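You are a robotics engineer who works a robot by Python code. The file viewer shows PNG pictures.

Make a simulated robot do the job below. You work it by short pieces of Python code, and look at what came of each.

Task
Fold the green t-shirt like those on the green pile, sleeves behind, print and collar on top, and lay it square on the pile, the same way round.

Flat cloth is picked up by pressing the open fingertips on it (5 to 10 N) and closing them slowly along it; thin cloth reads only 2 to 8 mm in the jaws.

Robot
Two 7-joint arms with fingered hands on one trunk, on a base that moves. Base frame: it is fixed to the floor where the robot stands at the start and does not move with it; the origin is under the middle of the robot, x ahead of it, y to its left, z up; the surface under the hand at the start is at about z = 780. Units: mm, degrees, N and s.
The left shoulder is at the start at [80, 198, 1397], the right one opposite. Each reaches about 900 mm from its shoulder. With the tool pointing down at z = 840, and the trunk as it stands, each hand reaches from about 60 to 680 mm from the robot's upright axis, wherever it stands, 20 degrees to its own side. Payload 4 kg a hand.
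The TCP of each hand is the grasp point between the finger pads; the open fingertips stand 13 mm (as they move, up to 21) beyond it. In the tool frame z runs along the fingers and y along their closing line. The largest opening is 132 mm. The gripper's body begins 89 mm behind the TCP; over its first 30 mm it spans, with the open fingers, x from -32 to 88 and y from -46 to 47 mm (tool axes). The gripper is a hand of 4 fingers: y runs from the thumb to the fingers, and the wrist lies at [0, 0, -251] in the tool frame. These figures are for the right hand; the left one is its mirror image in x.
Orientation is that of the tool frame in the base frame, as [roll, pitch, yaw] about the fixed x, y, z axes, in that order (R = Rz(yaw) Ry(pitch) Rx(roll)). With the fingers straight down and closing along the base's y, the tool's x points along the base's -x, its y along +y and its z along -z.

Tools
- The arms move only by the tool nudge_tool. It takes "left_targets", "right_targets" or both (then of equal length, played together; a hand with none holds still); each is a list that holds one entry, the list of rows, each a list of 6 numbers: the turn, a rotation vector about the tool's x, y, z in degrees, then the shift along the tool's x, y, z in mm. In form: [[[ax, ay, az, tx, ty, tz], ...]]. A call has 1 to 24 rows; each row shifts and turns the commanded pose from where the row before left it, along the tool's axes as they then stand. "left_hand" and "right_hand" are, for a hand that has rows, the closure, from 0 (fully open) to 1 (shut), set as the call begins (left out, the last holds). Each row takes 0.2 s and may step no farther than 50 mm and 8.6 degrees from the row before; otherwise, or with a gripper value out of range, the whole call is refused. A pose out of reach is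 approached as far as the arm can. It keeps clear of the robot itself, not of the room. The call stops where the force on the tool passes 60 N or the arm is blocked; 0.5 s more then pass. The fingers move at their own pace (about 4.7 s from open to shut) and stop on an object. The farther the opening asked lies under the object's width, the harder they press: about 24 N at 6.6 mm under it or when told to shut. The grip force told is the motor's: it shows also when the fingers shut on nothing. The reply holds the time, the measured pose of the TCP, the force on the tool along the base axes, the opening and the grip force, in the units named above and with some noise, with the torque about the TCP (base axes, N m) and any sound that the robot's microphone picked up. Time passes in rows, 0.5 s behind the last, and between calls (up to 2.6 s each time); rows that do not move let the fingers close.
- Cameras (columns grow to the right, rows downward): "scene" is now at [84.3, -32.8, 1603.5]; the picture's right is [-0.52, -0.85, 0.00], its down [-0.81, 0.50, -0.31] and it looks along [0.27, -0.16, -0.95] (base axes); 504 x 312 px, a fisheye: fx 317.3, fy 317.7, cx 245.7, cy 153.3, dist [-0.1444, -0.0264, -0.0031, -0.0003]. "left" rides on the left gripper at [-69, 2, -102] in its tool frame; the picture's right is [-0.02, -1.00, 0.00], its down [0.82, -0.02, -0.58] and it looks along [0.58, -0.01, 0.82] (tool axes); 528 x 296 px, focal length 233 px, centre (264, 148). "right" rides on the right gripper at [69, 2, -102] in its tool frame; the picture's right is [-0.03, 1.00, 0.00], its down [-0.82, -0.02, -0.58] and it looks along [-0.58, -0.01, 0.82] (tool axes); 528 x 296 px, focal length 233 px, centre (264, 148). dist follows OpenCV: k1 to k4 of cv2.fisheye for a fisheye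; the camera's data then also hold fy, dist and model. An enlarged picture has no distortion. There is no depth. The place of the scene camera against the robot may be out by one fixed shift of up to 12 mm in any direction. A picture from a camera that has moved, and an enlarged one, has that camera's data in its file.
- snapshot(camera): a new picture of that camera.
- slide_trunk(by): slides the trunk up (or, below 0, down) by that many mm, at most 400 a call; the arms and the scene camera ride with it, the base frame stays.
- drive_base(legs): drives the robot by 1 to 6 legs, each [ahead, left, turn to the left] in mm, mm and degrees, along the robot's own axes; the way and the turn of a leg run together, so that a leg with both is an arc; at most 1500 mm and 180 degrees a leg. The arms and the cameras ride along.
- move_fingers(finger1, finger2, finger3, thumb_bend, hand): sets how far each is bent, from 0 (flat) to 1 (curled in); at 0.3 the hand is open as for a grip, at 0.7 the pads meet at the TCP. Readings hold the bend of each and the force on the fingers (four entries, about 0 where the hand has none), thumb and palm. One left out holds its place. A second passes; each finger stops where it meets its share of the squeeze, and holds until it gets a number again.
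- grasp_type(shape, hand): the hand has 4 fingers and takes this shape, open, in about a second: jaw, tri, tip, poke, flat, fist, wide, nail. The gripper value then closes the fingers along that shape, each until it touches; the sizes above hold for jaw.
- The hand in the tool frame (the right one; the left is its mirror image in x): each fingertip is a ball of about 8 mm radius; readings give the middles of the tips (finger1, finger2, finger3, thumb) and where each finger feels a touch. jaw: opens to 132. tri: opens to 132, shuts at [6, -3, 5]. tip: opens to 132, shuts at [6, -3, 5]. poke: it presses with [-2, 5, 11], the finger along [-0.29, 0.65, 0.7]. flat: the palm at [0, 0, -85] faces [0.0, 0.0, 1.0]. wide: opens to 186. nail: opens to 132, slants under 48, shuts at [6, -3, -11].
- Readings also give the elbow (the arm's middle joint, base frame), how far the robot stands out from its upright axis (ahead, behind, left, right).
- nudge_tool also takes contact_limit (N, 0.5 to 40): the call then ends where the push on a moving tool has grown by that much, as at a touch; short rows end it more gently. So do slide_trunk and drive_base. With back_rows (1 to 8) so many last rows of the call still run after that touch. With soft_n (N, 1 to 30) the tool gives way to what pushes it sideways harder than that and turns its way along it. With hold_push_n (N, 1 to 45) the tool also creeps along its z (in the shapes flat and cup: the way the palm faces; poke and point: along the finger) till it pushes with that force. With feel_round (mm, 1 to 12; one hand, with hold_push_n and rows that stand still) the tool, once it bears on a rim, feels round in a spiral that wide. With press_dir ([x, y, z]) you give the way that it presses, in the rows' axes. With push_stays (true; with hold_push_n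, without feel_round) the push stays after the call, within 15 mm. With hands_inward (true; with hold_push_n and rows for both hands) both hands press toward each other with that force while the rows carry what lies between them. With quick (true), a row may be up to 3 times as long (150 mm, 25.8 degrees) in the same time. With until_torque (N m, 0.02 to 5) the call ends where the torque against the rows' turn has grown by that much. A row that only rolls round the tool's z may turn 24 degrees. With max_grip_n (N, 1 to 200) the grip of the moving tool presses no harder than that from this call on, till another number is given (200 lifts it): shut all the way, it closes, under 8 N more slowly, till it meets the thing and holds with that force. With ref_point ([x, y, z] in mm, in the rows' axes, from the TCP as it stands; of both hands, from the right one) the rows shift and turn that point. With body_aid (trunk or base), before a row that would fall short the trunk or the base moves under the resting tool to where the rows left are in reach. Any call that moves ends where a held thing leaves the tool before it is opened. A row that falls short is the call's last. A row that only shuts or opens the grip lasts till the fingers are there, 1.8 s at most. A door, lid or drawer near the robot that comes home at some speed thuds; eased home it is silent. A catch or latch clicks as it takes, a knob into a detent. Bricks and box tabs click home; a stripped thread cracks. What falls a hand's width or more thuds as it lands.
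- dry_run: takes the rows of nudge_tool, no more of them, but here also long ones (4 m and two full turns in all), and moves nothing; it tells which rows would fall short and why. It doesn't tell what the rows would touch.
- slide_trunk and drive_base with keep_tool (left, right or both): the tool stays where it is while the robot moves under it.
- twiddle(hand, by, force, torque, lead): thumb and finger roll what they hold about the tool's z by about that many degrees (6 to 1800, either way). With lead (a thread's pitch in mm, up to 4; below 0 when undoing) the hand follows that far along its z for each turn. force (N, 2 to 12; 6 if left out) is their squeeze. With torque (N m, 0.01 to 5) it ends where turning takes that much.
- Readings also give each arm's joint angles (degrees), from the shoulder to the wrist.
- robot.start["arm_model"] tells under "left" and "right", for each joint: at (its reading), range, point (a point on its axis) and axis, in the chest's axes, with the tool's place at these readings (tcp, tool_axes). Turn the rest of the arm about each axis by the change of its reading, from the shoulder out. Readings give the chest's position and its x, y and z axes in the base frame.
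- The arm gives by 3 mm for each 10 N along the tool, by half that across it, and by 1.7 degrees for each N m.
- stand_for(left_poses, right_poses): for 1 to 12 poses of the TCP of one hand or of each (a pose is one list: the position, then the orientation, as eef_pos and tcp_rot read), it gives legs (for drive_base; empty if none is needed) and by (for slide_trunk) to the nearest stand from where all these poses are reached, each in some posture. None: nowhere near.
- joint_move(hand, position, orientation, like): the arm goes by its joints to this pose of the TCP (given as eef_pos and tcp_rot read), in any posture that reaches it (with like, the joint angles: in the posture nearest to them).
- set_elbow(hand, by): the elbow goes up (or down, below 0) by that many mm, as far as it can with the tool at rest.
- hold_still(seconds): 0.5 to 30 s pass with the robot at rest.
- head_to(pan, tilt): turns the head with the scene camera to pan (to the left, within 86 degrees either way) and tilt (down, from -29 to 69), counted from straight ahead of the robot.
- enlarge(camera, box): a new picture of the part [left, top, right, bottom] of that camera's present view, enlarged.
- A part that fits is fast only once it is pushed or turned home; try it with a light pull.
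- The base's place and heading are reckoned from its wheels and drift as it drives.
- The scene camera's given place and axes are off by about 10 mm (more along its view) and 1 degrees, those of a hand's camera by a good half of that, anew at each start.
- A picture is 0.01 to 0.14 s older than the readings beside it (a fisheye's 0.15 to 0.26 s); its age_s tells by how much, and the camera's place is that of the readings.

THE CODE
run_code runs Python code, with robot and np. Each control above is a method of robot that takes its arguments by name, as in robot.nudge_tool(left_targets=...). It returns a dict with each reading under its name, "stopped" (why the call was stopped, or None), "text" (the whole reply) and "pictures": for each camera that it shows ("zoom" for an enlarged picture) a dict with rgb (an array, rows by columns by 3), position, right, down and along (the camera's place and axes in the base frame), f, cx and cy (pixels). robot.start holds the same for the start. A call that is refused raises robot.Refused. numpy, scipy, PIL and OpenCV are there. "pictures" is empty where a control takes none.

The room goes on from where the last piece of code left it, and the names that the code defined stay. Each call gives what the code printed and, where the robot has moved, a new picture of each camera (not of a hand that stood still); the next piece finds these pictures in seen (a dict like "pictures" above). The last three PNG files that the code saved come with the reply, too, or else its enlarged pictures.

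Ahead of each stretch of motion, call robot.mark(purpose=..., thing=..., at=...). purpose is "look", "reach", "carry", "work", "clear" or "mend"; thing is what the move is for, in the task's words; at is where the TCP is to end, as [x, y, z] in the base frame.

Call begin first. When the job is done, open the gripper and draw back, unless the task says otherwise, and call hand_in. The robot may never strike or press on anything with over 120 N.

Request:
begin()

```text
The code runs in /workdir/runs/start0.
time_s: 0.0
left_eef_pos: [522.6, -0.5, 978.7]
left_tcp_rot: [180.0, -0.1, -180.0]
left_ft_force: [0.0, 0.0, 0.0]
left_torque: [0.0, 0.0, 0.0]
left_gripper_width: 132.0
left_grasp_force: 0.2
left_shape: jaw
left_bend: [0.3, 0.3, 0.3, 0.3]
left_finger forces: [0.0, 0.0, 0.0, 0.0, 0.0, 0.0]
left_fingertips: [[-18.7, 74.0, 5.2], [17.9, 73.3, 4.5], [18.8, -73.5, 4.9], [-17.7, -74.5, 4.8]]
left_joint angles: [-24.1, 7.1, 50.3, 50.7, 127.2, 138.4, -118.7]
left_elbow: [246.0, 123.0, 1170.0]
right_eef_pos: [340.0, -354.2, 978.1]
right_tcp_rot: [179.9, 0.0, -180.0]
right_ft_force: [0.0, 0.0, 0.0]
right_torque: [0.0, 0.0, 0.0]
right_gripper_width: 132.0
right_grasp_force: 0.0
right_shape: jaw
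right_bend: [0.3, 0.3, 0.3, 0.3]
right_finger forces: [0.1, 0.1, 0.0, 0.1, 0.0, 0.0]
right_fingertips: [[18.1, 73.7, 4.7], [-17.9, 73.8, 5.3], [-17.5, -73.0, 5.0], [18.0, -73.6, 5.5]]
right_joint angles: [31.2, -38.9, 68.4, 84.7, 116.8, 151.7, -4.4]
right_elbow: [87.0, -202.0, 1138.0]
trunk travel left (down, up): [-807.0, 33.0]
robot x, y, heading: [-1.9, 0.5, 0.3]
stands out: [620.0, 280.0, 290.0, 440.0]
chest position: [2.4, -1.1, 1397.0]
chest axes: [[1.0, 0.0, -0.0017], [0.0, 1.0, 0.0008], [0.0017, -0.0008, 1.0]]
head pan, tilt: [-31.5, 71.7]
at 0 s; pictures: scene, right, left
```

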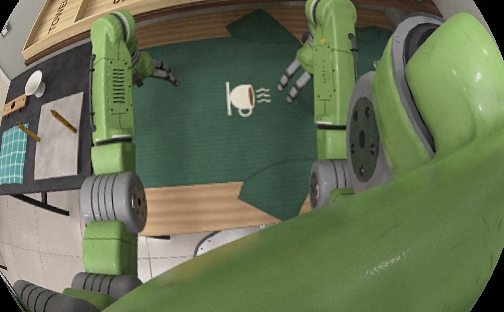

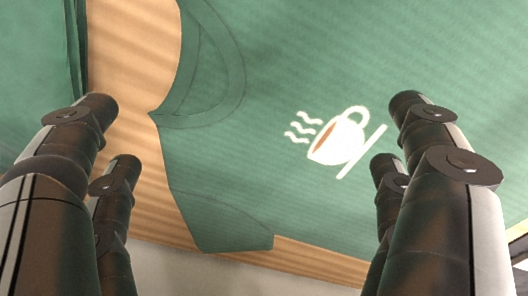

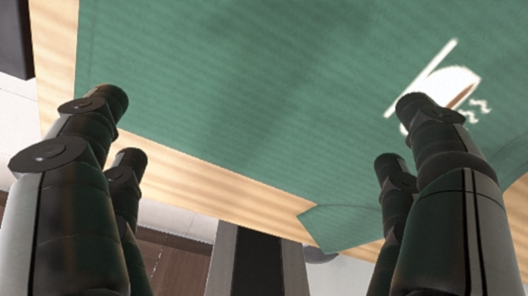

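```python
import json
s=robot.start
for k,v in s.items():
    if k not in('pictures','text'): print(k, v)
for c,p in s['pictures'].items():
    print(c,{k:(v if k!='rgb' else v.shape) for k,v in p.items()})
r=robot.enlarge(camera='scene',box=[0,0,252,156])
print(r['text'])
r=robot.enlarge(camera='scene',box=[200,0,452,156])
r=robot.enlarge(camera='scene',box=[100,100,352,256])
print({k:(v if k!='rgb' else v.shape) for k,v in r['pictures']['zoom'].items()})
```

```text
stopped None
time_s 0.0
left_eef_pos [522.6, -0.5, 978.7]
left_tcp_rot [180.0, -0.1, -180.0]
left_ft_force [0.0, 0.0, 0.0]
left_torque [0.0, 0.0, 0.0]
left_gripper_width 132.0
left_grasp_force 0.2
left_shape jaw
left_bend [0.3, 0.3, 0.3, 0.3]
left_finger forces [0.0, 0.0, 0.0, 0.0, 0.0, 0.0]
left_fingertips [[-18.7, 74.0, 5.2], [17.9, 73.3, 4.5], [18.8, -73.5, 4.9], [-17.7, -74.5, 4.8]]
left_joint angles [-24.1, 7.1, 50.3, 50.7, 127.2, 138.4, -118.7]
left_elbow [246.0, 123.0, 1170.0]
right_eef_pos [340.0, -354.2, 978.1]
right_tcp_rot [179.9, 0.0, -180.0]
right_ft_force [0.0, 0.0, 0.0]
right_torque [0.0, 0.0, 0.0]
right_gripper_width 132.0
right_grasp_force 0.0
right_shape jaw
right_bend [0.3, 0.3, 0.3, 0.3]
right_finger forces [0.1, 0.1, 0.0, 0.1, 0.0, 0.0]
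right_fingertips [[18.1, 73.7, 4.7], [-17.9, 73.8, 5.3], [-17.5, -73.0, 5.0], [18.0, -73.6, 5.5]]
right_joint angles [31.2, -38.9, 68.4, 84.7, 116.8, 151.7, -4.4]
right_elbow [87.0, -202.0, 1138.0]
trunk travel left (down, up) [-807.0, 33.0]
robot x, y, heading [-1.9, 0.5, 0.3]
stands out [620.0, 280.0, 290.0, 440.0]
chest position [2.4, -1.1, 1397.0]
chest axes [[1.0, 0.0, -0.0017], [0.0, 1.0, 0.0008], [0.0017, -0.0008, 1.0]]
head pan, tilt [-31.5, 71.7]
arm_model {'left': {'at': [-24.11, 7.11, 50.29, 50.74, 127.2, 138.42, -118.73], 'range': [[-107.0, 107.0], [-66.0, 124.0], [-26.0, 95.0], [2.0, 147.0], [-164.0, 164.0], [-164.0, 164.0], [-172.0, 172.0]], 'point': [[77.4, 198.7, 100.2], [77.6, 198.7, 0.1], [96.8, 190.0, -166.5], [243.8, 124.3, -226.3], [338.7, 81.8, -230.0], [518.6, 1.3, -165.0], [518.8, 1.2, -235.0]], 'axis': [[-0.0017, 0.0008, 1.0], [-0.4085, -0.9128, 0.0], [-0.4085, -0.9128, 0.0], [-0.4085, -0.9128, 0.0], [-0.8668, 0.3879, -0.3132], [-0.4169, 0.7602, 0.4984], [-0.0024, 0.0011, 1.0]], 'slides': [False, False, False, False, False, False, False], 'tcp': [519.2, 1.0, -416.3], 'tool_axes': [[-1.0, 0.0007, -0.0024], [0.0007, 1.0, -0.0011], [0.0024, -0.0011, -1.0]]}, 'right': {'at': [31.16, -38.92, 68.43, 84.74, 116.78, 151.74, -4.43], 'range': [[-107.0, 107.0], [-66.0, 124.0], [-26.0, 95.0], [2.0, 147.0], [-164.0, 164.0], [-164.0, 164.0], [-172.0, 172.0]], 'point': [[77.4, -196.3, 100.5], [77.6, -196.4, 0.4], [-12.5, -141.9, -130.4], [85.3, -201.0, -258.6], [174.2, -254.7, -251.2], [335.9, -352.6, -165.6], [336.1, -352.6, -235.6]], 'axis': [[0.0017, -0.0008, -1.0], [-0.5174, -0.8558, -0.0002], [-0.5174, -0.8558, -0.0002], [-0.5174, -0.8558, -0.0002], [0.7796, -0.4714, 0.4124], [0.8647, -0.0667, -0.4979], [0.0026, -0.0001, -1.0]], 'slides': [False, False, False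, False, False, False, False], 'tcp': [336.6, -352.6, -417.0], 'tool_axes': [[-1.0, -0.0003, -0.0026], [-0.0003, 1.0, -0.0001], [0.0026, -0.0001, -1.0]]}}
scene {'position': array([  84.3,  -32.8, 1603.5]), 'right': array([-5.218e-01, -8.531e-01,  2.000e-04]), 'down': array([-0.8105,  0.4957, -0.312 ]), 'along': array([ 0.266 , -0.163 , -0.9501]), 'f': 317.3, 'cx': 245.7, 'cy': 153.3, 'fy': 317.7, 'dist': array([-0.1444, -0.0264, -0.0031, -0.0003]), 'model': 'fisheye', 'age_s': 0.233, 'rgb': (312, 504, 3)}
right {'position': array([ 269.8, -352. , 1080.1]), 'right': array([2.530e-02, 9.997e-01, 4.000e-04]), 'down': array([ 0.8167, -0.0208,  0.5768]), 'along': array([ 0.5766, -0.0142, -0.8168]), 'f': 232.6, 'cx': 264.0, 'cy': 148.0, 'age_s': 0.025, 'rgb': (296, 528, 3)}
left {'position': array([5.9190e+02, 2.0000e-01, 1.0808e+03]), 'right': array([ 2.450e-02, -9.997e-01,  4.000e-04]), 'down': array([-0.8155, -0.0197,  0.5785]), 'along': array([-0.5783, -0.0145, -0.8157]), 'f': 232.6, 'cx': 264.0, 'cy': 148.0, 'age_s': 0.043, 'rgb': (296, 528, 3)}
0.73 times; it has an f, cx and cy of its own
{'position': array([  84.3,  -32.8, 1603.5]), 'right': array([-5.218e-01, -8.531e-01,  2.000e-04]), 'down': array([-0.8105,  0.4957, -0.312 ]), 'along': array([ 0.266 , -0.163 , -0.9501]), 'f': 542.7, 'cx': 299.3, 'cy': 198.3, 'age_s': 0.233, 'rgb': (504, 504, 3)}
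at 0 s; pictures: 002_zoom.png, 003_zoom.png, 004_zoom.png
```

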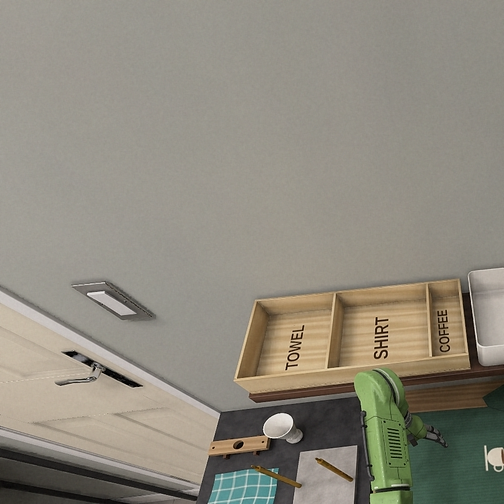

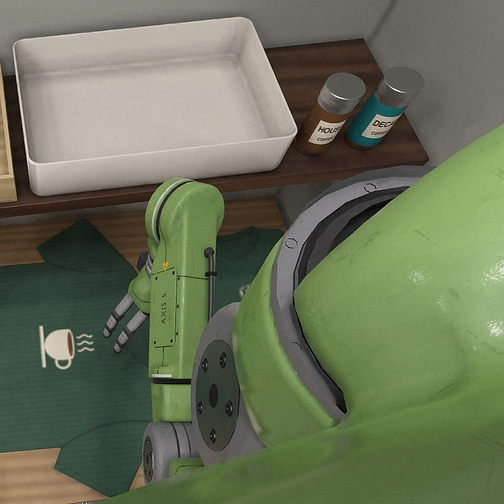

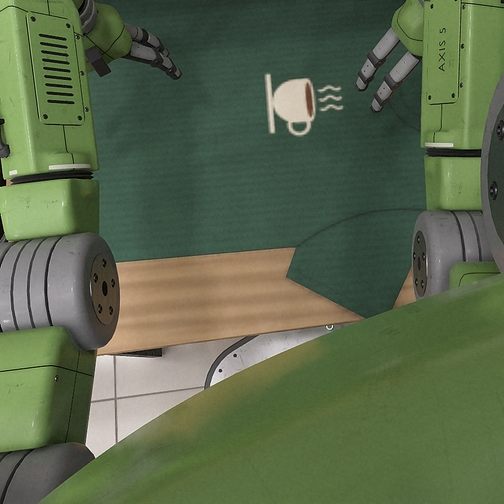

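```python
import cv2
from PIL import Image, ImageDraw
from scipy.spatial.transform import Rotation as Rot
def proj(p,P):
    P=np.asarray(P,float); d=P-np.array(p['position'])
    x=d@np.array(p['right']); y=d@np.array(p['down']); z=d@np.array(p['along'])
    if p.get('model')=='fisheye':
        r=np.hypot(x,y); th=np.arctan2(r,z); k=p['dist']
        td=th*(1+k[0]*th**2+k[1]*th**4+k[2]*th**6+k[3]*th**8)
        sc=td/np.maximum(r,1e-9)
        u=p['cx']+p['f']*x*sc; v=p['cy']+p['fy']*y*sc
        bad=th>1.15
    else:
        u=p['cx']+p['f']*x/z; v=p['cy']+p['f']*y/z; bad=z<=1
    u=np.where(bad,-1e4,u); v=np.where(bad,-1e4,v)
    return np.stack([u,v],-1)
def ray(p,u,v):
    if p.get('model')=='fisheye':
        a=(u-p['cx'])/p['f']; b=(v-p['cy'])/p['fy']; td=np.hypot(a,b); th=td;k=p['dist']
        for i in range(50):
            f=th*(1+k[0]*th**2+k[1]*th**4+k[2]*th**6+k[3]*th**8)-td
            df=1+3*k[0]*th**2+5*k[1]*th**4+7*k[2]*th**6+9*k[3]*th**8
            th-=f/df
        s=np.sin(th)/max(td,1e-9); c=np.array([a*s,b*s,np.cos(th)])
    else:
        c=np.array([(u-p['cx'])/p['f'],(v-p['cy'])/p['f'],1])
    d=c[0]*np.array(p['right'])+c[1]*np.array(p['down'])+c[2]*np.array(p['along'])
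    return d/np.linalg.norm(d)
def unp(p,u,v,z=780):
    d=ray(p,u,v); o=np.array(p['position']); return o+d*(z-o[2])/d[2]
ANG=np.radians(-31.5)
def axes(ang=None):
    a=ANG if ang is None else ang
    return np.array([np.cos(a),np.sin(a),0]),np.array([-np.sin(a),np.cos(a),0])
def T2B(a,b,z=780):
    A,B=axes(); return a*A+b*B+np.array([0,0,z])
def B2T(P):
    A,B=axes(); P=np.asarray(P,float); return np.array([P@A,P@B,P[...,2]]).T
def ortho(p,z=780,ar=(100,900),br=(-800,600),s=1.0,name=None,grid=100,gain=1.0):
    A,B=axes()
    aa=np.arange(ar[1],ar[0],-1/s); bb=np.arange(br[1],br[0],-1/s)
    P=aa[:,None,None]*A+bb[None,:,None]*B+np.array([0,0,z])
    uv=proj(p,P).astype(np.float32)
    im=cv2.remap(np.ascontiguousarray(p['rgb']).astype(np.uint8),uv[...,0],uv[...,1],cv2.INTER_CUBIC)
    im=np.clip(im*float(gain),0,255).astype(np.uint8)
    I=Image.fromarray(im); D=ImageDraw.Draw(I,'RGBA')
    if grid:
        for a in range(int(np.ceil(ar[0]/grid)*grid),int(ar[1])+1,grid):
            y=(ar[1]-a)*s; D.line([(0,y),(I.size[0],y)],fill=(255,255,0,70)); D.text((2,y+1),str(a),fill=(255,0,0,255))
        for b in range(int(np.ceil(br[0]/grid)*grid),int(br[1])+1,grid):
            x=(br[1]-b)*s; D.line([(x,0),(x,I.size[1])],fill=(255,255,0,70)); D.text((x+2,2),str(b),fill=(255,0,0,255))
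    if name: I.save(name)
    return I
P0=s['pictures']
zz=robot.enlarge(camera='scene',box=[60,0,400,240])['pictures']['zoom']
ortho(zz,name='o_scene.png'); ortho(P0['right'],name='o_r.png'); ortho(P0['left'],name='o_l.png')
```

```text
at 0 s; pictures: o_scene.png, o_r.png, o_l.png
```

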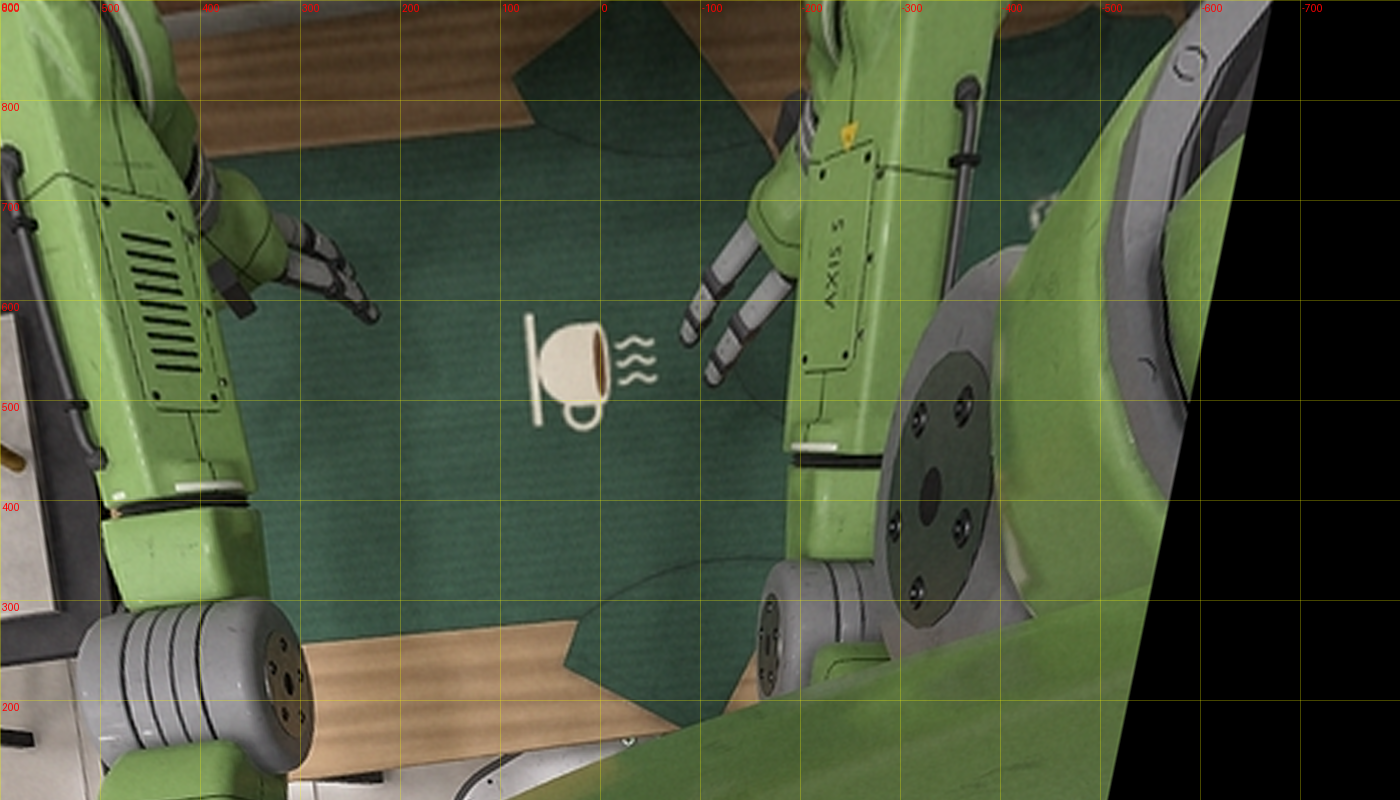

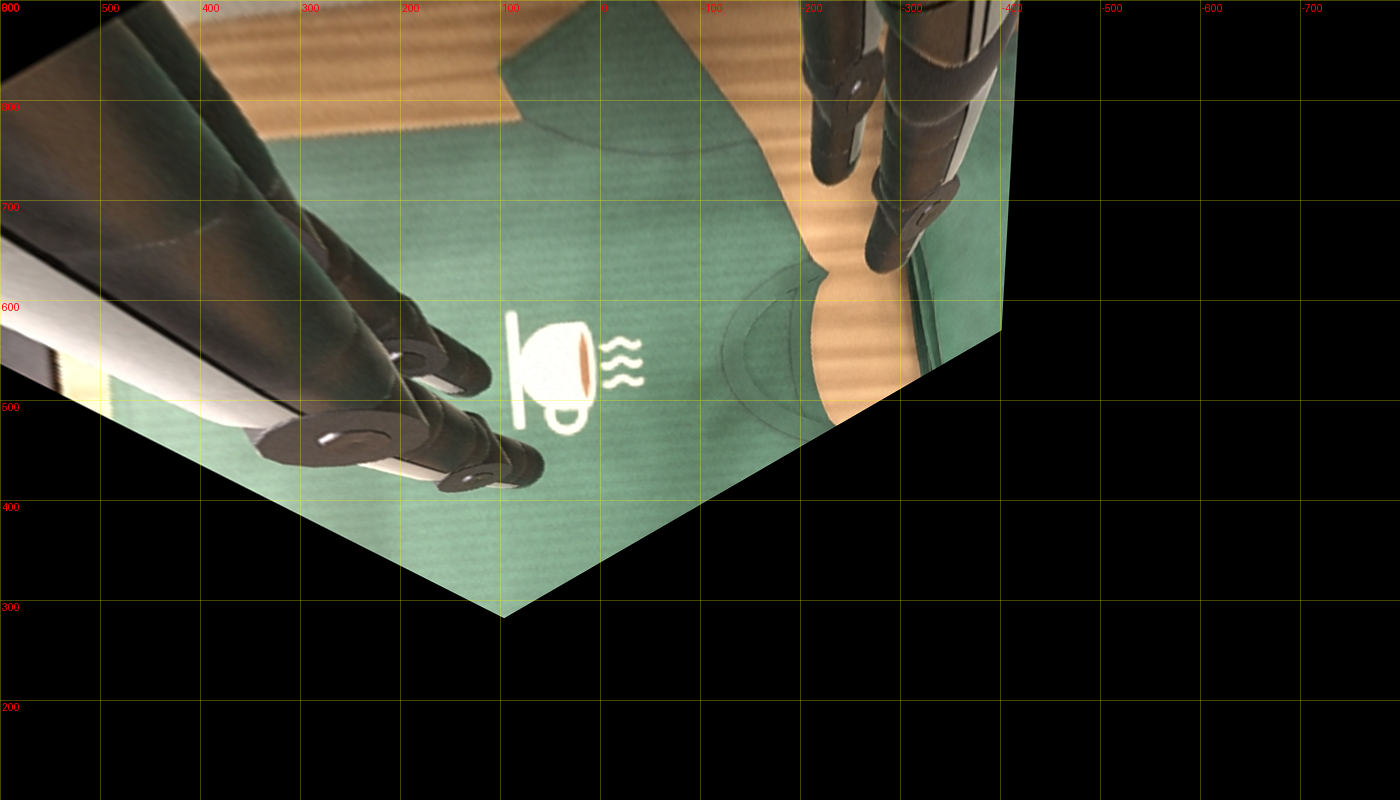

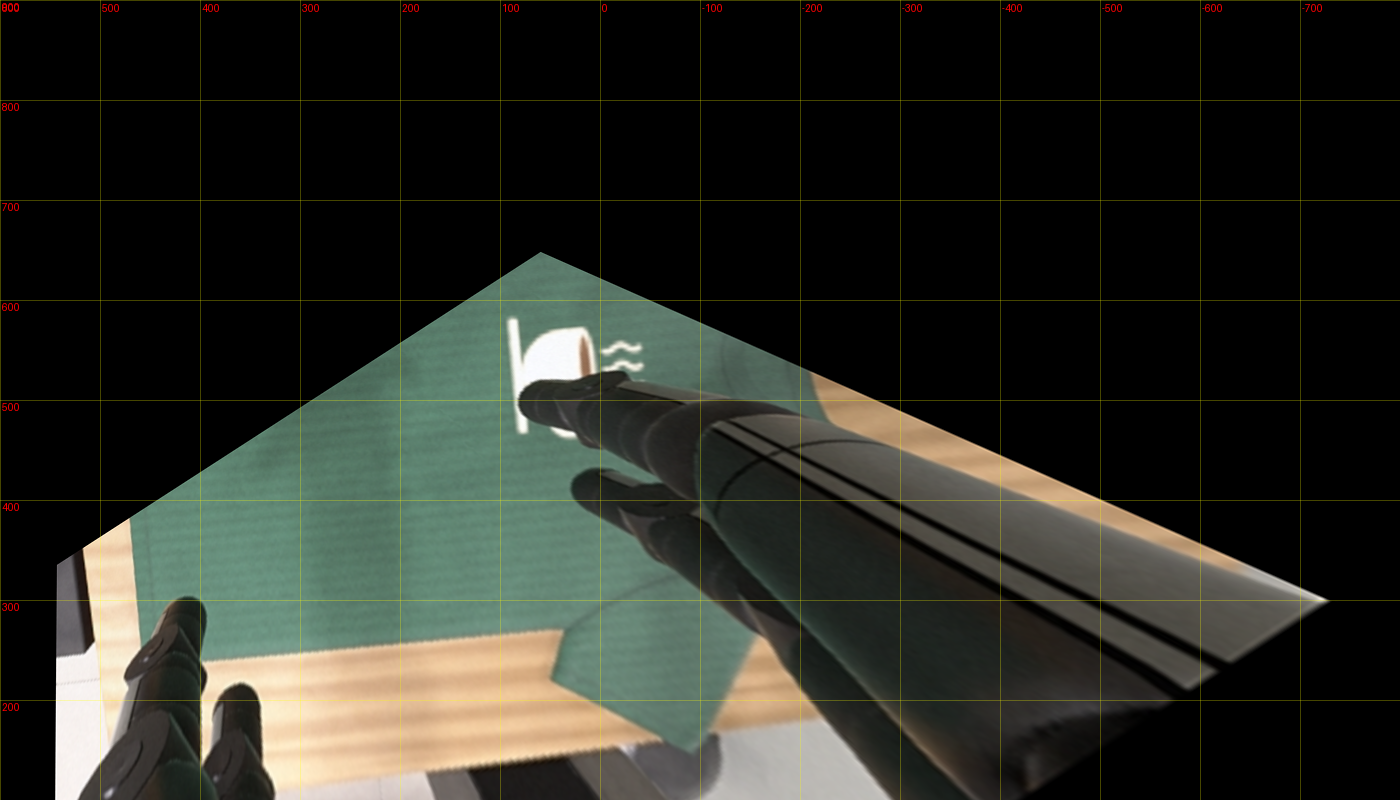

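```python
r=robot.enlarge(camera='scene',box=[335,10,415,90])
r=robot.enlarge(camera='right',box=[0,0,200,200])
r=robot.enlarge(camera='scene',box=[0,40,180,260])
```

```text
at 0 s; pictures: 006_zoom.png, 007_zoom.png, 008_zoom.png
```

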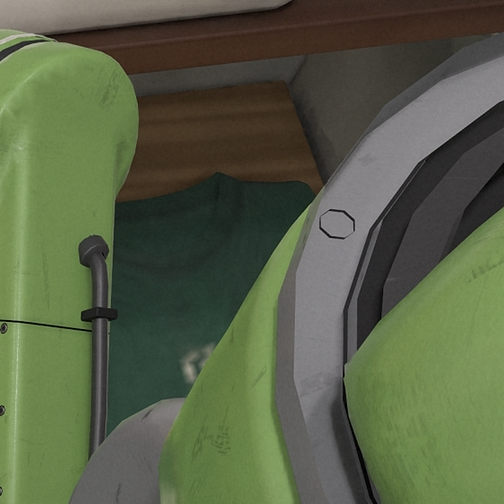

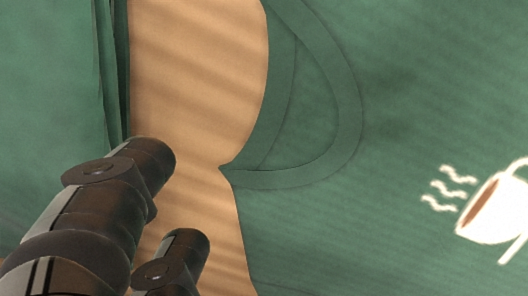

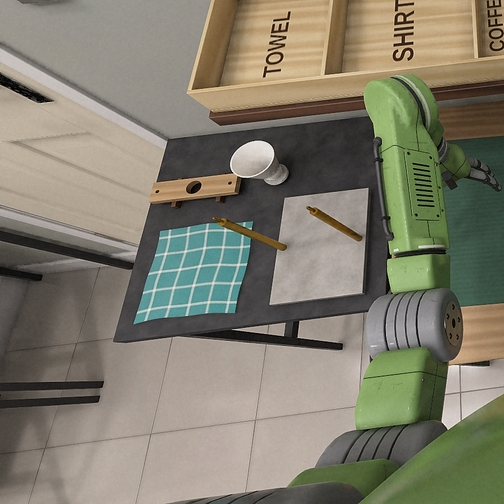

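```python
zs=robot.enlarge(camera='scene',box=[200,0,452,156])['pictures']['zoom']
zl=robot.enlarge(camera='left',box=[100,150,420,296])['pictures']['zoom']
zb=robot.enlarge(camera='scene',box=[100,180,300,300])['pictures']['zoom']
ANG=np.radians(-25.5)
for z in (780,900,1000,1100,1200):
    print(z,[B2T(unp(zs,u,v,z)).round() .tolist() for u,v in [(363,40),(428,160),(0,205),(0,78)]])
print('table near edge',[B2T(unp(P0['left'],u,v)).round().tolist() for u,v in [(205,215),(300,243),(370,260),(130,192)]])
print('cam',B2T(zs['position']))
```

```text
780 [[1563.0, -1156.0, 780.0], [1019.0, -1156.0, 780.0], [980.0, 89.0, 780.0], [1500.0, 62.0, 780.0]]
900 [[1348.0, -987.0, 900.0], [884.0, -987.0, 900.0], [851.0, 77.0, 900.0], [1295.0, 54.0, 900.0]]
1000 [[1169.0, -845.0, 1000.0], [771.0, -845.0, 1000.0], [743.0, 67.0, 1000.0], [1123.0, 47.0, 1000.0]]
1100 [[990.0, -704.0, 1100.0], [658.0, -704.0, 1100.0], [634.0, 57.0, 1100.0], [952.0, 41.0, 1100.0]]
1200 [[812.0, -563.0, 1200.0], [545.0, -563.0, 1200.0], [526.0, 47.0, 1200.0], [781.0, 34.0, 1200.0]]
table near edge [[145.0, 189.0, 780.0], [148.0, -31.0, 780.0], [165.0, -219.0, 780.0], [145.0, 332.0, 780.0]]
cam [  90.20870345    6.68728813 1603.5       ]
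at 0 s; pictures: 009_zoom.png, 010_zoom.png, 011_zoom.png
```

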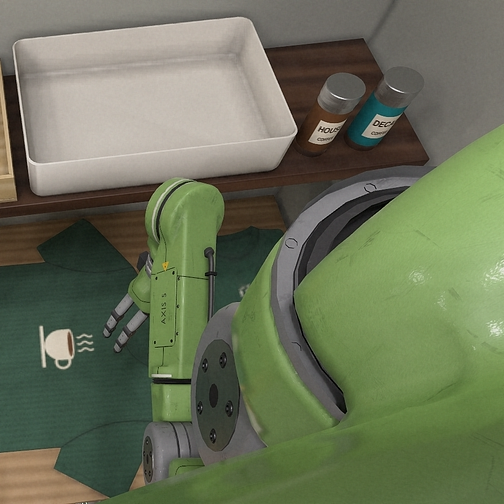

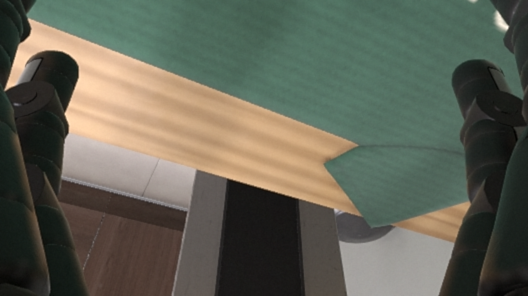

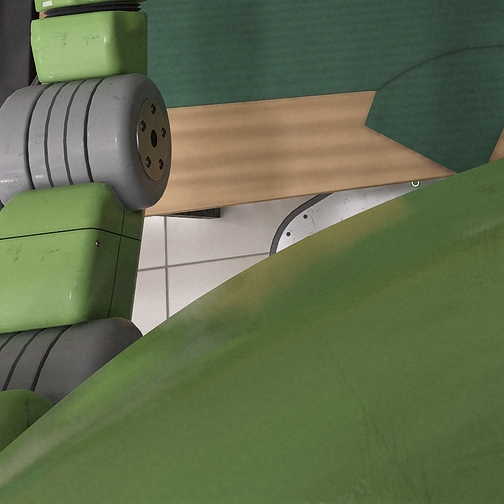

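```python
ANG=np.radians(-26.0)
def up(p,name,k=3):
    Image.fromarray(np.asarray(p['rgb']).astype(np.uint8)).resize((p['rgb'].shape[1]*k,p['rgb'].shape[0]*k),Image.BICUBIC).save(name)
up(P0['right'],'r.png');up(P0['left'],'l.png')
ortho(zz,name='o_scene.png',ar=(0,1000))
```

```text
at 0 s; pictures: r.png, l.png, o_scene.png
```

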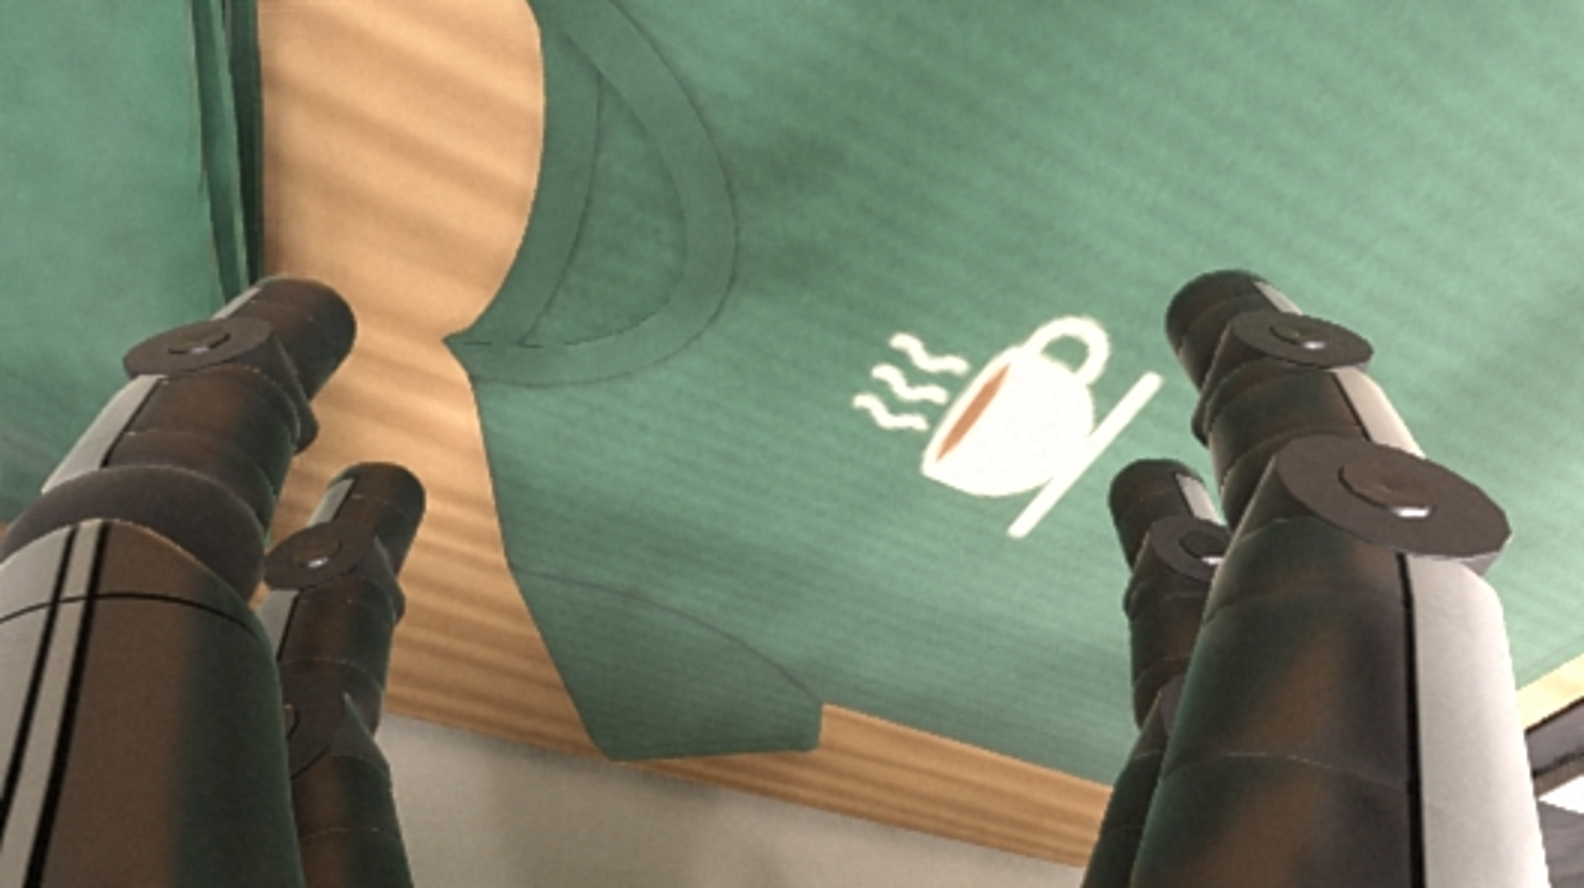

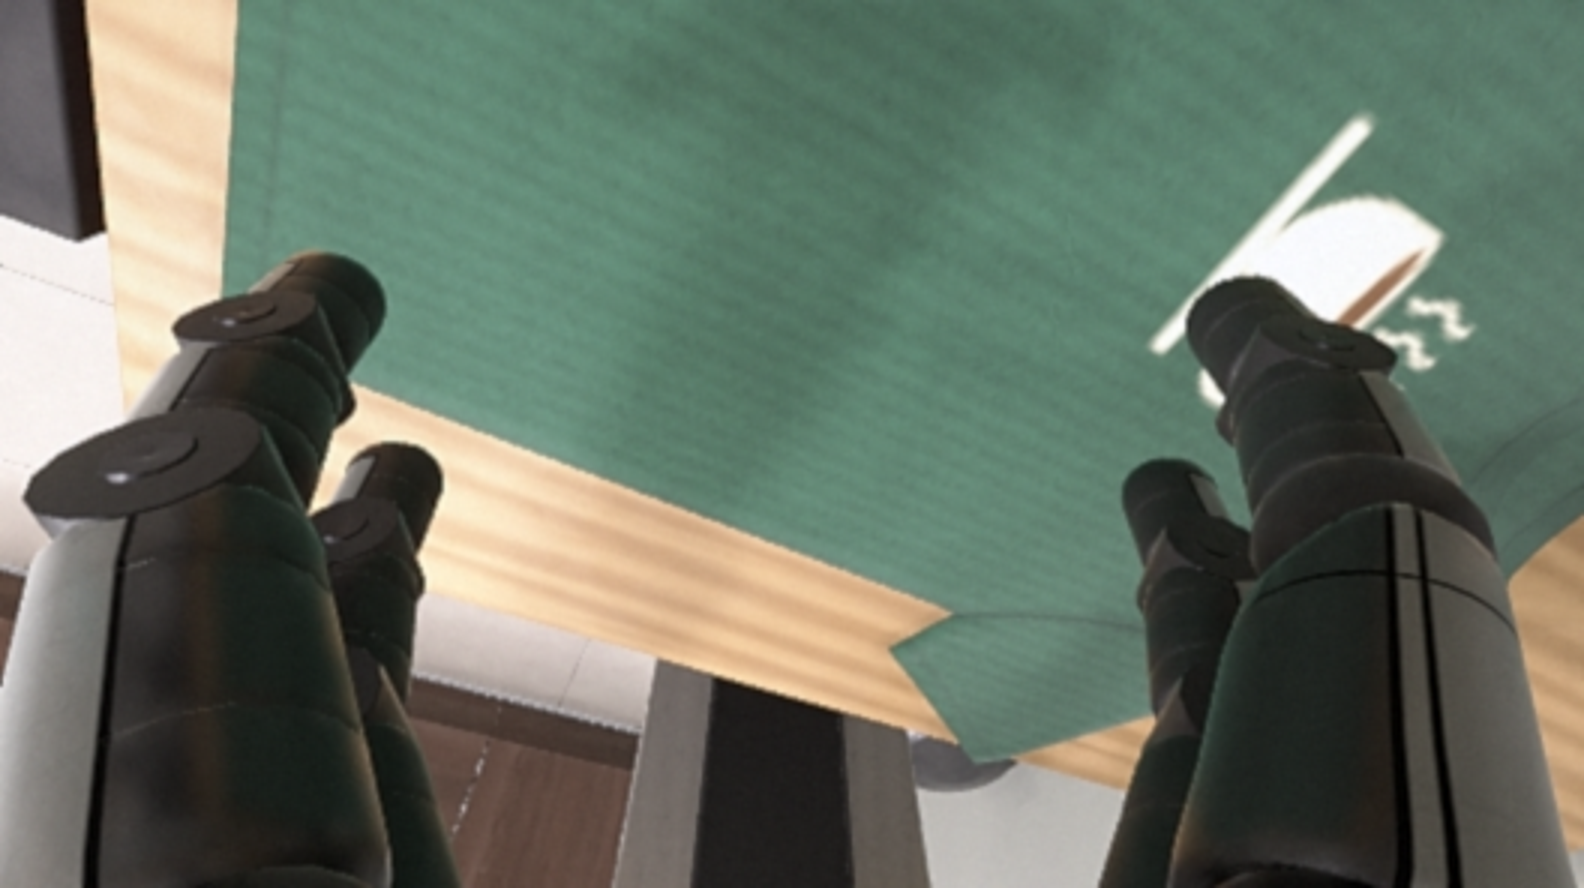

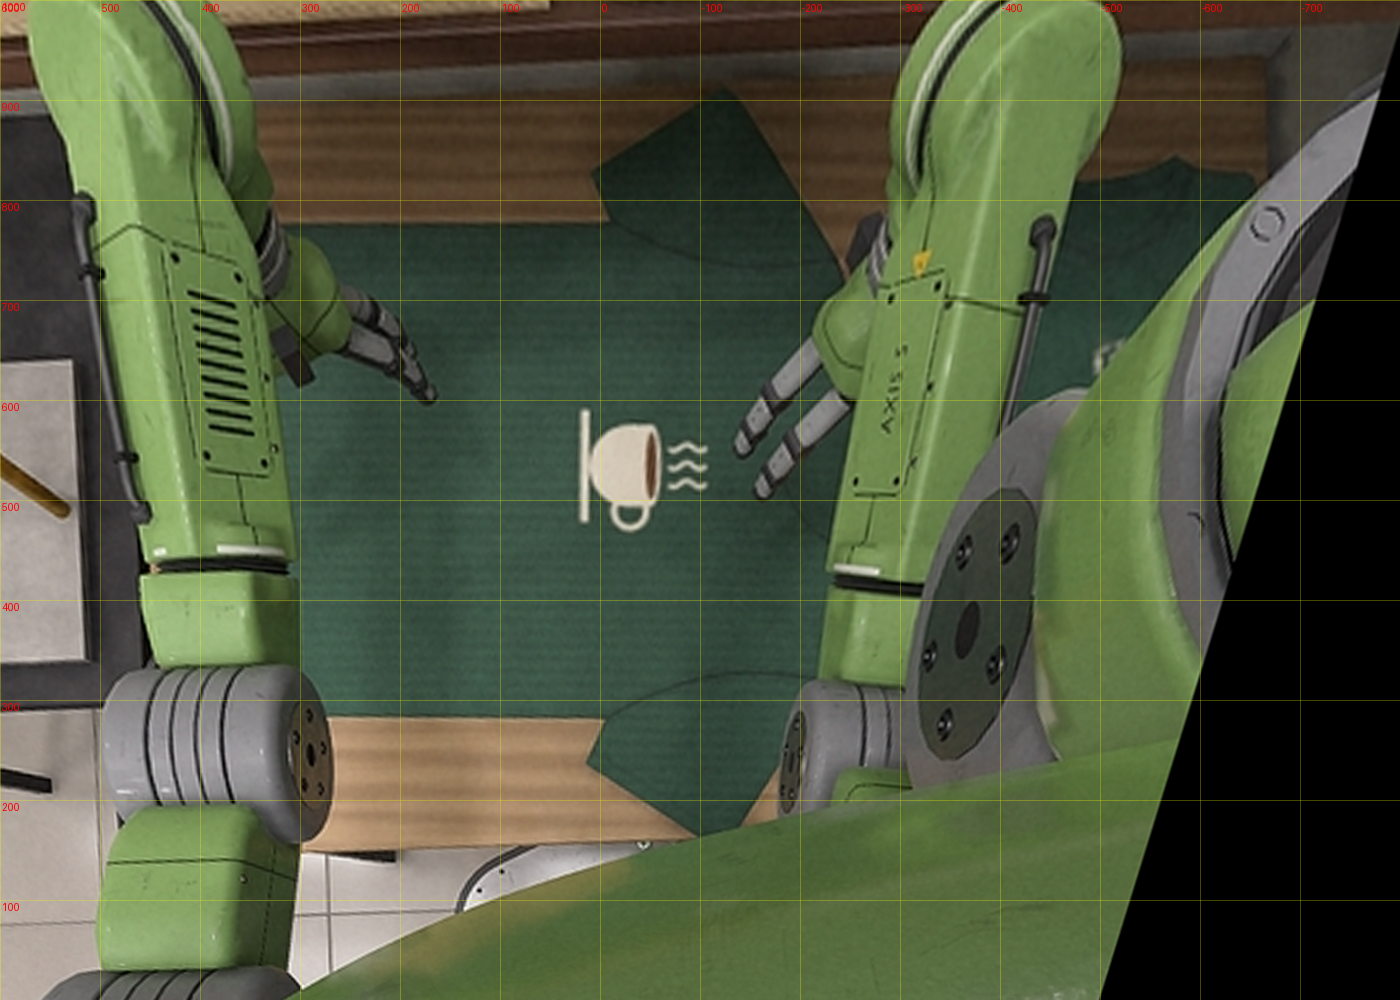

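```python
R={'neck_far':(443,341),'sh_far':(512,567),'slv_far_out':(610,760),'slv_far_in':(818,749),'armpit_far':(824,703),'side_far':(1108,782),'hem':(1520,690),'saucer1':(1158,377),'saucer2':(1014,534),'backneck':(545,130),'frontneck':(738,230),'pile1':(262,0),'pile2':(262,270),'tabfar1':(390,712),'tabfar2':(1085,866)}
for k,(u,v) in R.items(): print('R',k,B2T(unp(P0['right'],u/3,v/3)).round())
L={'hem1':(238,0),'hem2':(222,295),'side1':(355,383),'armpit':(950,614),'slv_in':(890,649),'slv_out':(975,763),'slvtop':(1150,715),'saucer2':(1366,120),'saucer1':(1156,350),'tabl1':(88,0),'tabl2':(124,410),'tabn1':(415,595),'tabn2':(1120,790)}
for k,(u,v) in L.items(): print('L',k,B2T(unp(P0['left'],u/3,v/3)).round())
print('foot',[B2T(unp(zb,u,v,z)).round() for u,v,z in [(220,216,30),(180,214,30)]])
print('base',[B2T(unp(zb,u,v,z)).round() for u,v,z in [(271,250,300),(290,215,300),(330,193,300)]])
print('base',[B2T(unp(zb,u,v,z)).round() for u,v,z in [(271,250,150),(290,215,150),(330,193,150)]])
```

```text
R neck_far [ 604. -286.  780.]
R sh_far [ 742. -225.  780.]
R slv_far_out [ 920. -114.  780.]
R slv_far_in [840.  26. 780.]
R armpit_far [786.   5. 780.]
R side_far [786. 258. 780.]
R hem [570. 442. 780.]
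R saucer1 [478.  37. 780.]
R saucer2 [594.  34. 780.]
R backneck [ 491. -264.  780.]
R frontneck [ 496. -178.  780.]
R pile1 [ 490. -367.  780.]
R pile2 [ 601. -365.  780.]
R tabfar1 [ 926. -276.  780.]
R tabfar2 [910. 333. 780.]
L hem1 [426. 432. 780.]
L hem2 [297. 432. 780.]
L side1 [276. 372. 780.]
L armpit [271.  10. 780.]
L slv_in [224.  26. 780.]
L slv_out [ 137. -107.  780.]
L slvtop [ 248. -182.  780.]
L saucer2 [588.  31. 780.]
L saucer1 [473.  31. 780.]
L tabl1 [401. 480. 780.]
L tabl2 [205. 474. 780.]
L tabn1 [132. 317. 780.]
L tabn2 [ 159. -235.  780.]
foot [array([183., 384.,  30.]), array([197., 479.,  30.])]
base [array([ 94., 221., 300.]), array([156., 181., 300.]), array([191.,  99., 300.])]
base [array([ 94., 246., 150.]), array([163., 201., 150.]), array([202., 109., 150.])]
at 0 s; pictures: none, as the robot has not moved
```

```python
Z0={}
for nm,box in {'a':[60,0,200,60],'b':[180,0,320,60],'c':[150,60,330,230]}.items():
    Z0[nm]=robot.enlarge(camera='scene',box=box)['pictures']['zoom']
robot.mark(purpose='look',thing='shelf over the table and green t-shirt',at=s['left_eef_pos'])
r=robot.head_to(pan=0,tilt=62)
print(r['text'])
Z1=robot.enlarge(camera='scene',box=[170,0,504,200])['pictures']['zoom']
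print({k:(v if k!='rgb' else v.shape) for k,v in Z1.items()})
up(Z1,'z1.png',2); up(Z0['a'],'z0a.png',2); up(Z0['b'],'z0b.png',2)
```

```text
time_s: 1.4
left_eef_pos: [522.8, -0.9, 979.0]
left_tcp_rot: [179.9, -0.1, -180.0]
left_ft_force: [-0.4, -0.3, -1.7]
left_torque: [0.08, -0.03, -0.02]
left_gripper_width: 132.0
left_grasp_force: 0.1
left_shape: jaw
left_bend: [0.3, 0.3, 0.3, 0.3]
left_finger forces: [0.0, 0.0, 0.0, 0.0, 0.1, 0.0]
left_fingertips: [[-18.7, 74.0, 5.2], [17.9, 73.3, 4.5], [18.8, -73.5, 4.9], [-17.7, -74.5, 4.8]]
left_joint angles: [-24.1, 7.3, 50.3, 50.6, 127.1, 138.5, -118.8]
left_elbow: [246.0, 123.0, 1171.0]
right_eef_pos: [340.1, -354.4, 978.4]
right_tcp_rot: [179.9, -0.1, -180.0]
right_ft_force: [-0.3, -0.1, -0.1]
right_torque: [0.01, -0.04, -0.01]
right_gripper_width: 132.0
right_grasp_force: 0.1
right_shape: jaw
right_bend: [0.3, 0.3, 0.3, 0.3]
right_finger forces: [0.0, 0.0, 0.1, 0.0, 0.1, 0.0]
right_fingertips: [[18.1, 73.7, 4.7], [-17.9, 73.8, 5.3], [-17.5, -73.0, 5.0], [18.0, -73.6, 5.5]]
right_joint angles: [31.2, -38.9, 68.6, 84.5, 116.7, 151.9, -4.6]
right_elbow: [88.0, -202.0, 1138.0]
trunk travel left (down, up): [-807.0, 33.0]
robot x, y, heading: [-1.9, 0.5, 0.3]
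stands out: [620.0, 280.0, 290.0, 440.0]
chest position: [2.4, -1.1, 1397.0]
chest axes: [[1.0, 0.0, -0.0017], [0.0, 1.0, 0.0008], [0.0017, -0.0008, 1.0]]
head pan, tilt: [0.0, 62.1]
{'position': array([ 1.096e+02, -1.300e+00,  1.615e+03]), 'right': array([-1.e-04, -1.e+00, -8.e-04]), 'down': array([-8.846e-01,  5.000e-04, -4.664e-01]), 'along': array([ 4.664e-01,  7.000e-04, -8.846e-01]), 'f': 207.7, 'cx': 58.3, 'cy': 445.3, 'age_s': 0.241, 'rgb': (504, 504, 3)}
at 1 s; pictures: scene, z1.png, z0a.png, z0b.png
```

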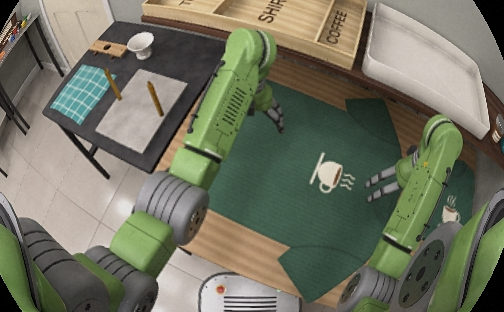

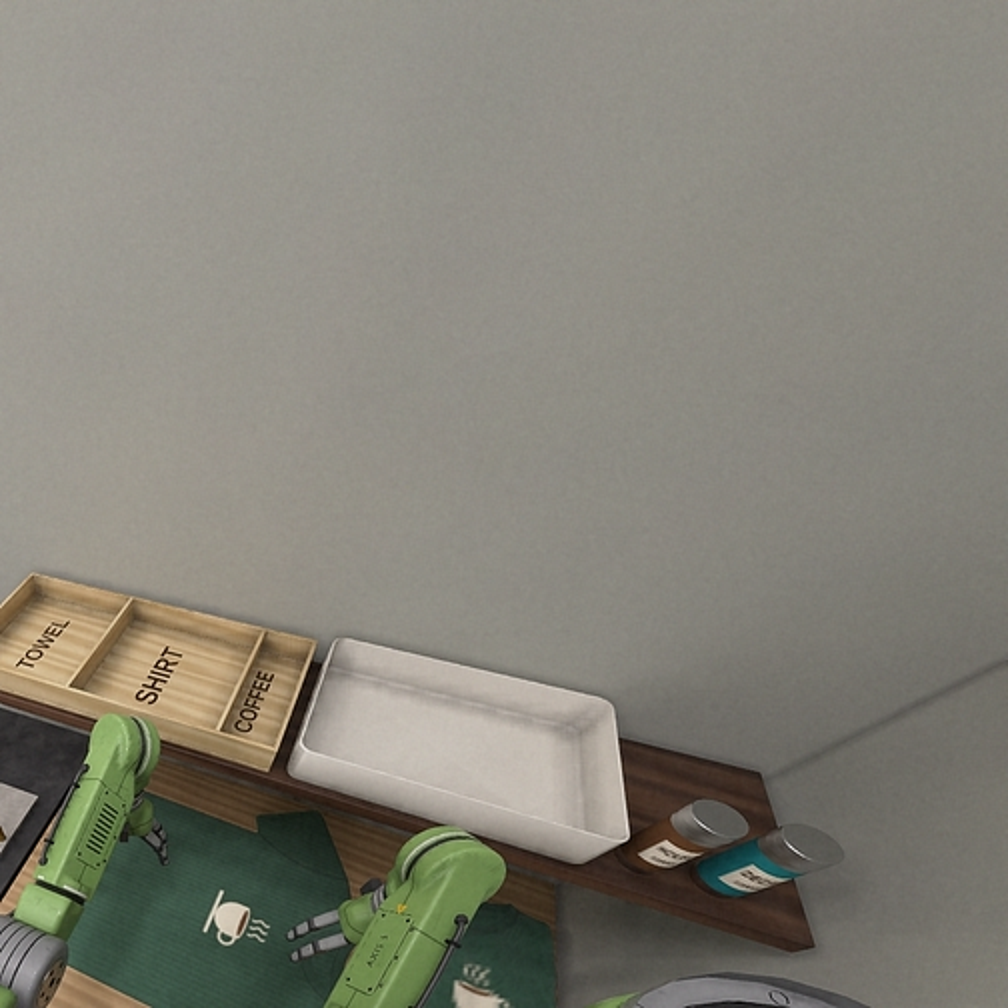

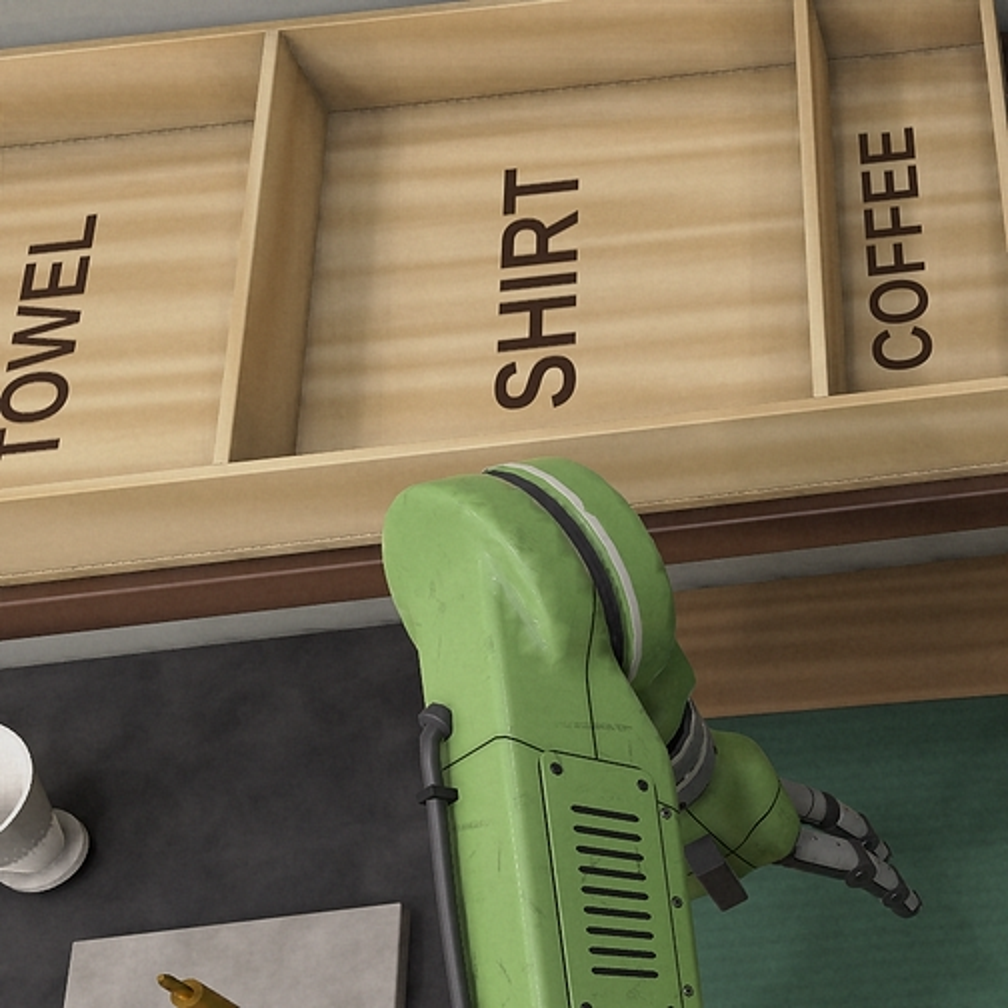

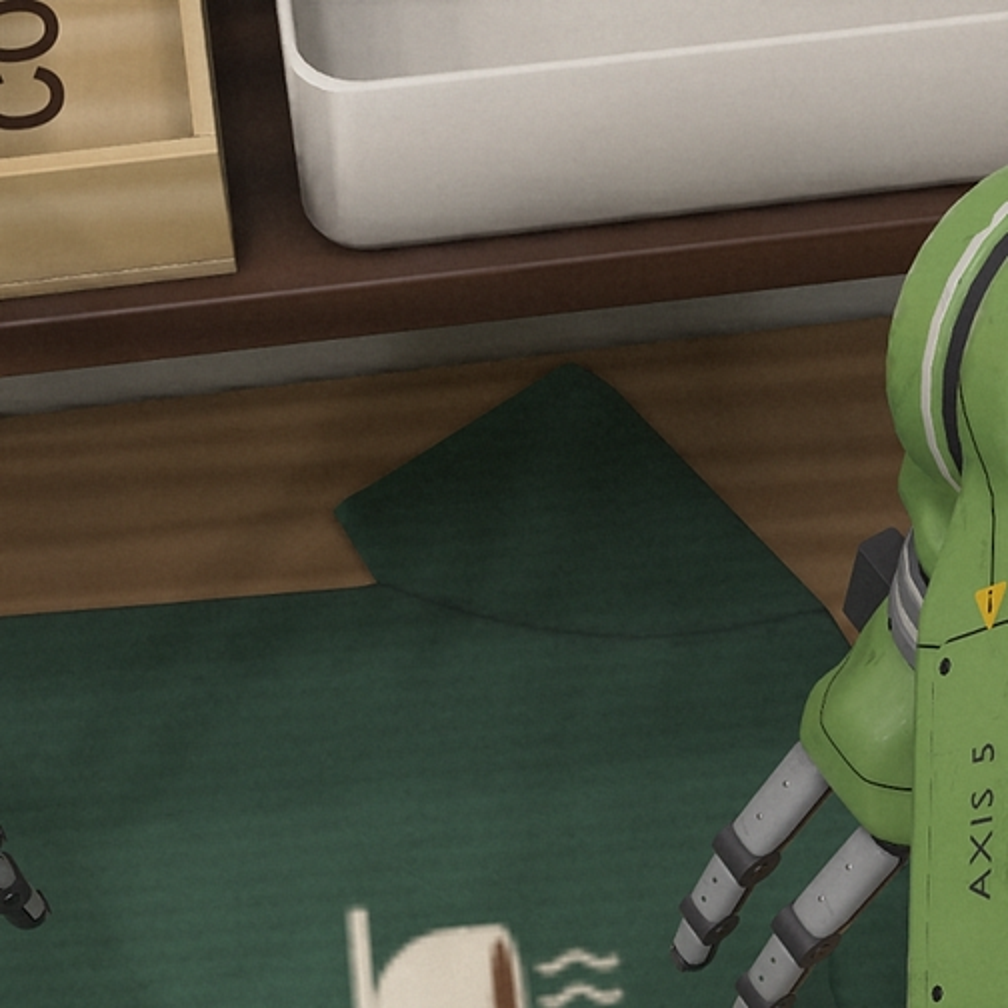

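```python
Z1a=robot.enlarge(camera='scene',box=[245,0,365,70])['pictures']['zoom']
Z1c=robot.enlarge(camera='scene',box=[290,90,400,200])['pictures']['zoom']
def g(I): return cv2.cvtColor(np.array(I),cv2.COLOR_RGB2GRAY).astype(np.float32)
def off(pa,pb,z,c,h=40,sc=2):
    A=g(ortho(pa,z,(c[0]-h-25,c[0]+h+25),(c[1]-h-25,c[1]+h+25),sc,grid=0)); Bm=g(ortho(pb,z,(c[0]-h,c[0]+h),(c[1]-h,c[1]+h),sc,grid=0))
    m=cv2.matchTemplate(A,Bm,cv2.TM_CCOEFF_NORMED); _,mx,_,l=cv2.minMaxLoc(m)
    return (-(l[1]/sc-25),-(l[0]/sc-25),round(mx,2))
print('print',off(Z0['c'],Z1c,780,(530,-30),60))
print('sleeve',off(Z0['b'],Z1c,780,(810,0),40))
for z in (950,1000,1050,1100,1150,1200):
    c=B2T(unp(Z0['a'],445,140,z)); c2=B2T(unp(Z0['a'],270,160,z))
    print(z,c.round(),off(Z0['a'],Z1a,z,c,35),off(Z0['a'],Z1a,z,c2,35), 'front',B2T(unp(Z0['b'],250,148,z)).round(),'back',B2T(unp(zs,363,40,z)).round())
```

```text
print (-10.0, -11.0, 0.98)
sleeve (-12.5, -11.5, 0.99)
950 [976. 138. 950.] (-9.5, 4.0, 0.98) (-13.0, 1.0, 0.97) front [780. -71. 950.] back [1267. -905.  950.]
1000 [ 908.  128. 1000.] (-11.0, 0.5, 0.98) (-14.0, -2.5, 0.97) front [ 728.  -65. 1000.] back [1177. -835. 1000.]
1050 [ 840.  118. 1050.] (-12.0, -3.0, 0.98) (-15.0, -6.0, 0.97) front [ 675.  -59. 1050.] back [1087. -765. 1050.]
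1100 [ 772.  108. 1100.] (-13.0, -6.5, 0.98) (-15.5, -9.5, 0.97) front [ 622.  -53. 1100.] back [ 997. -695. 1100.]
1150 [ 705.   98. 1150.] (-14.0, -10.0, 0.97) (-16.5, -13.0, 0.96) front [ 569.  -47. 1150.] back [ 907. -626. 1150.]
1200 [ 637.   88. 1200.] (-15.0, -13.0, 0.93) (-17.0, -16.5, 0.94) front [ 516.  -41. 1200.] back [ 817. -556. 1200.]
at 1 s; pictures: 018_zoom.png, 019_zoom.png
```

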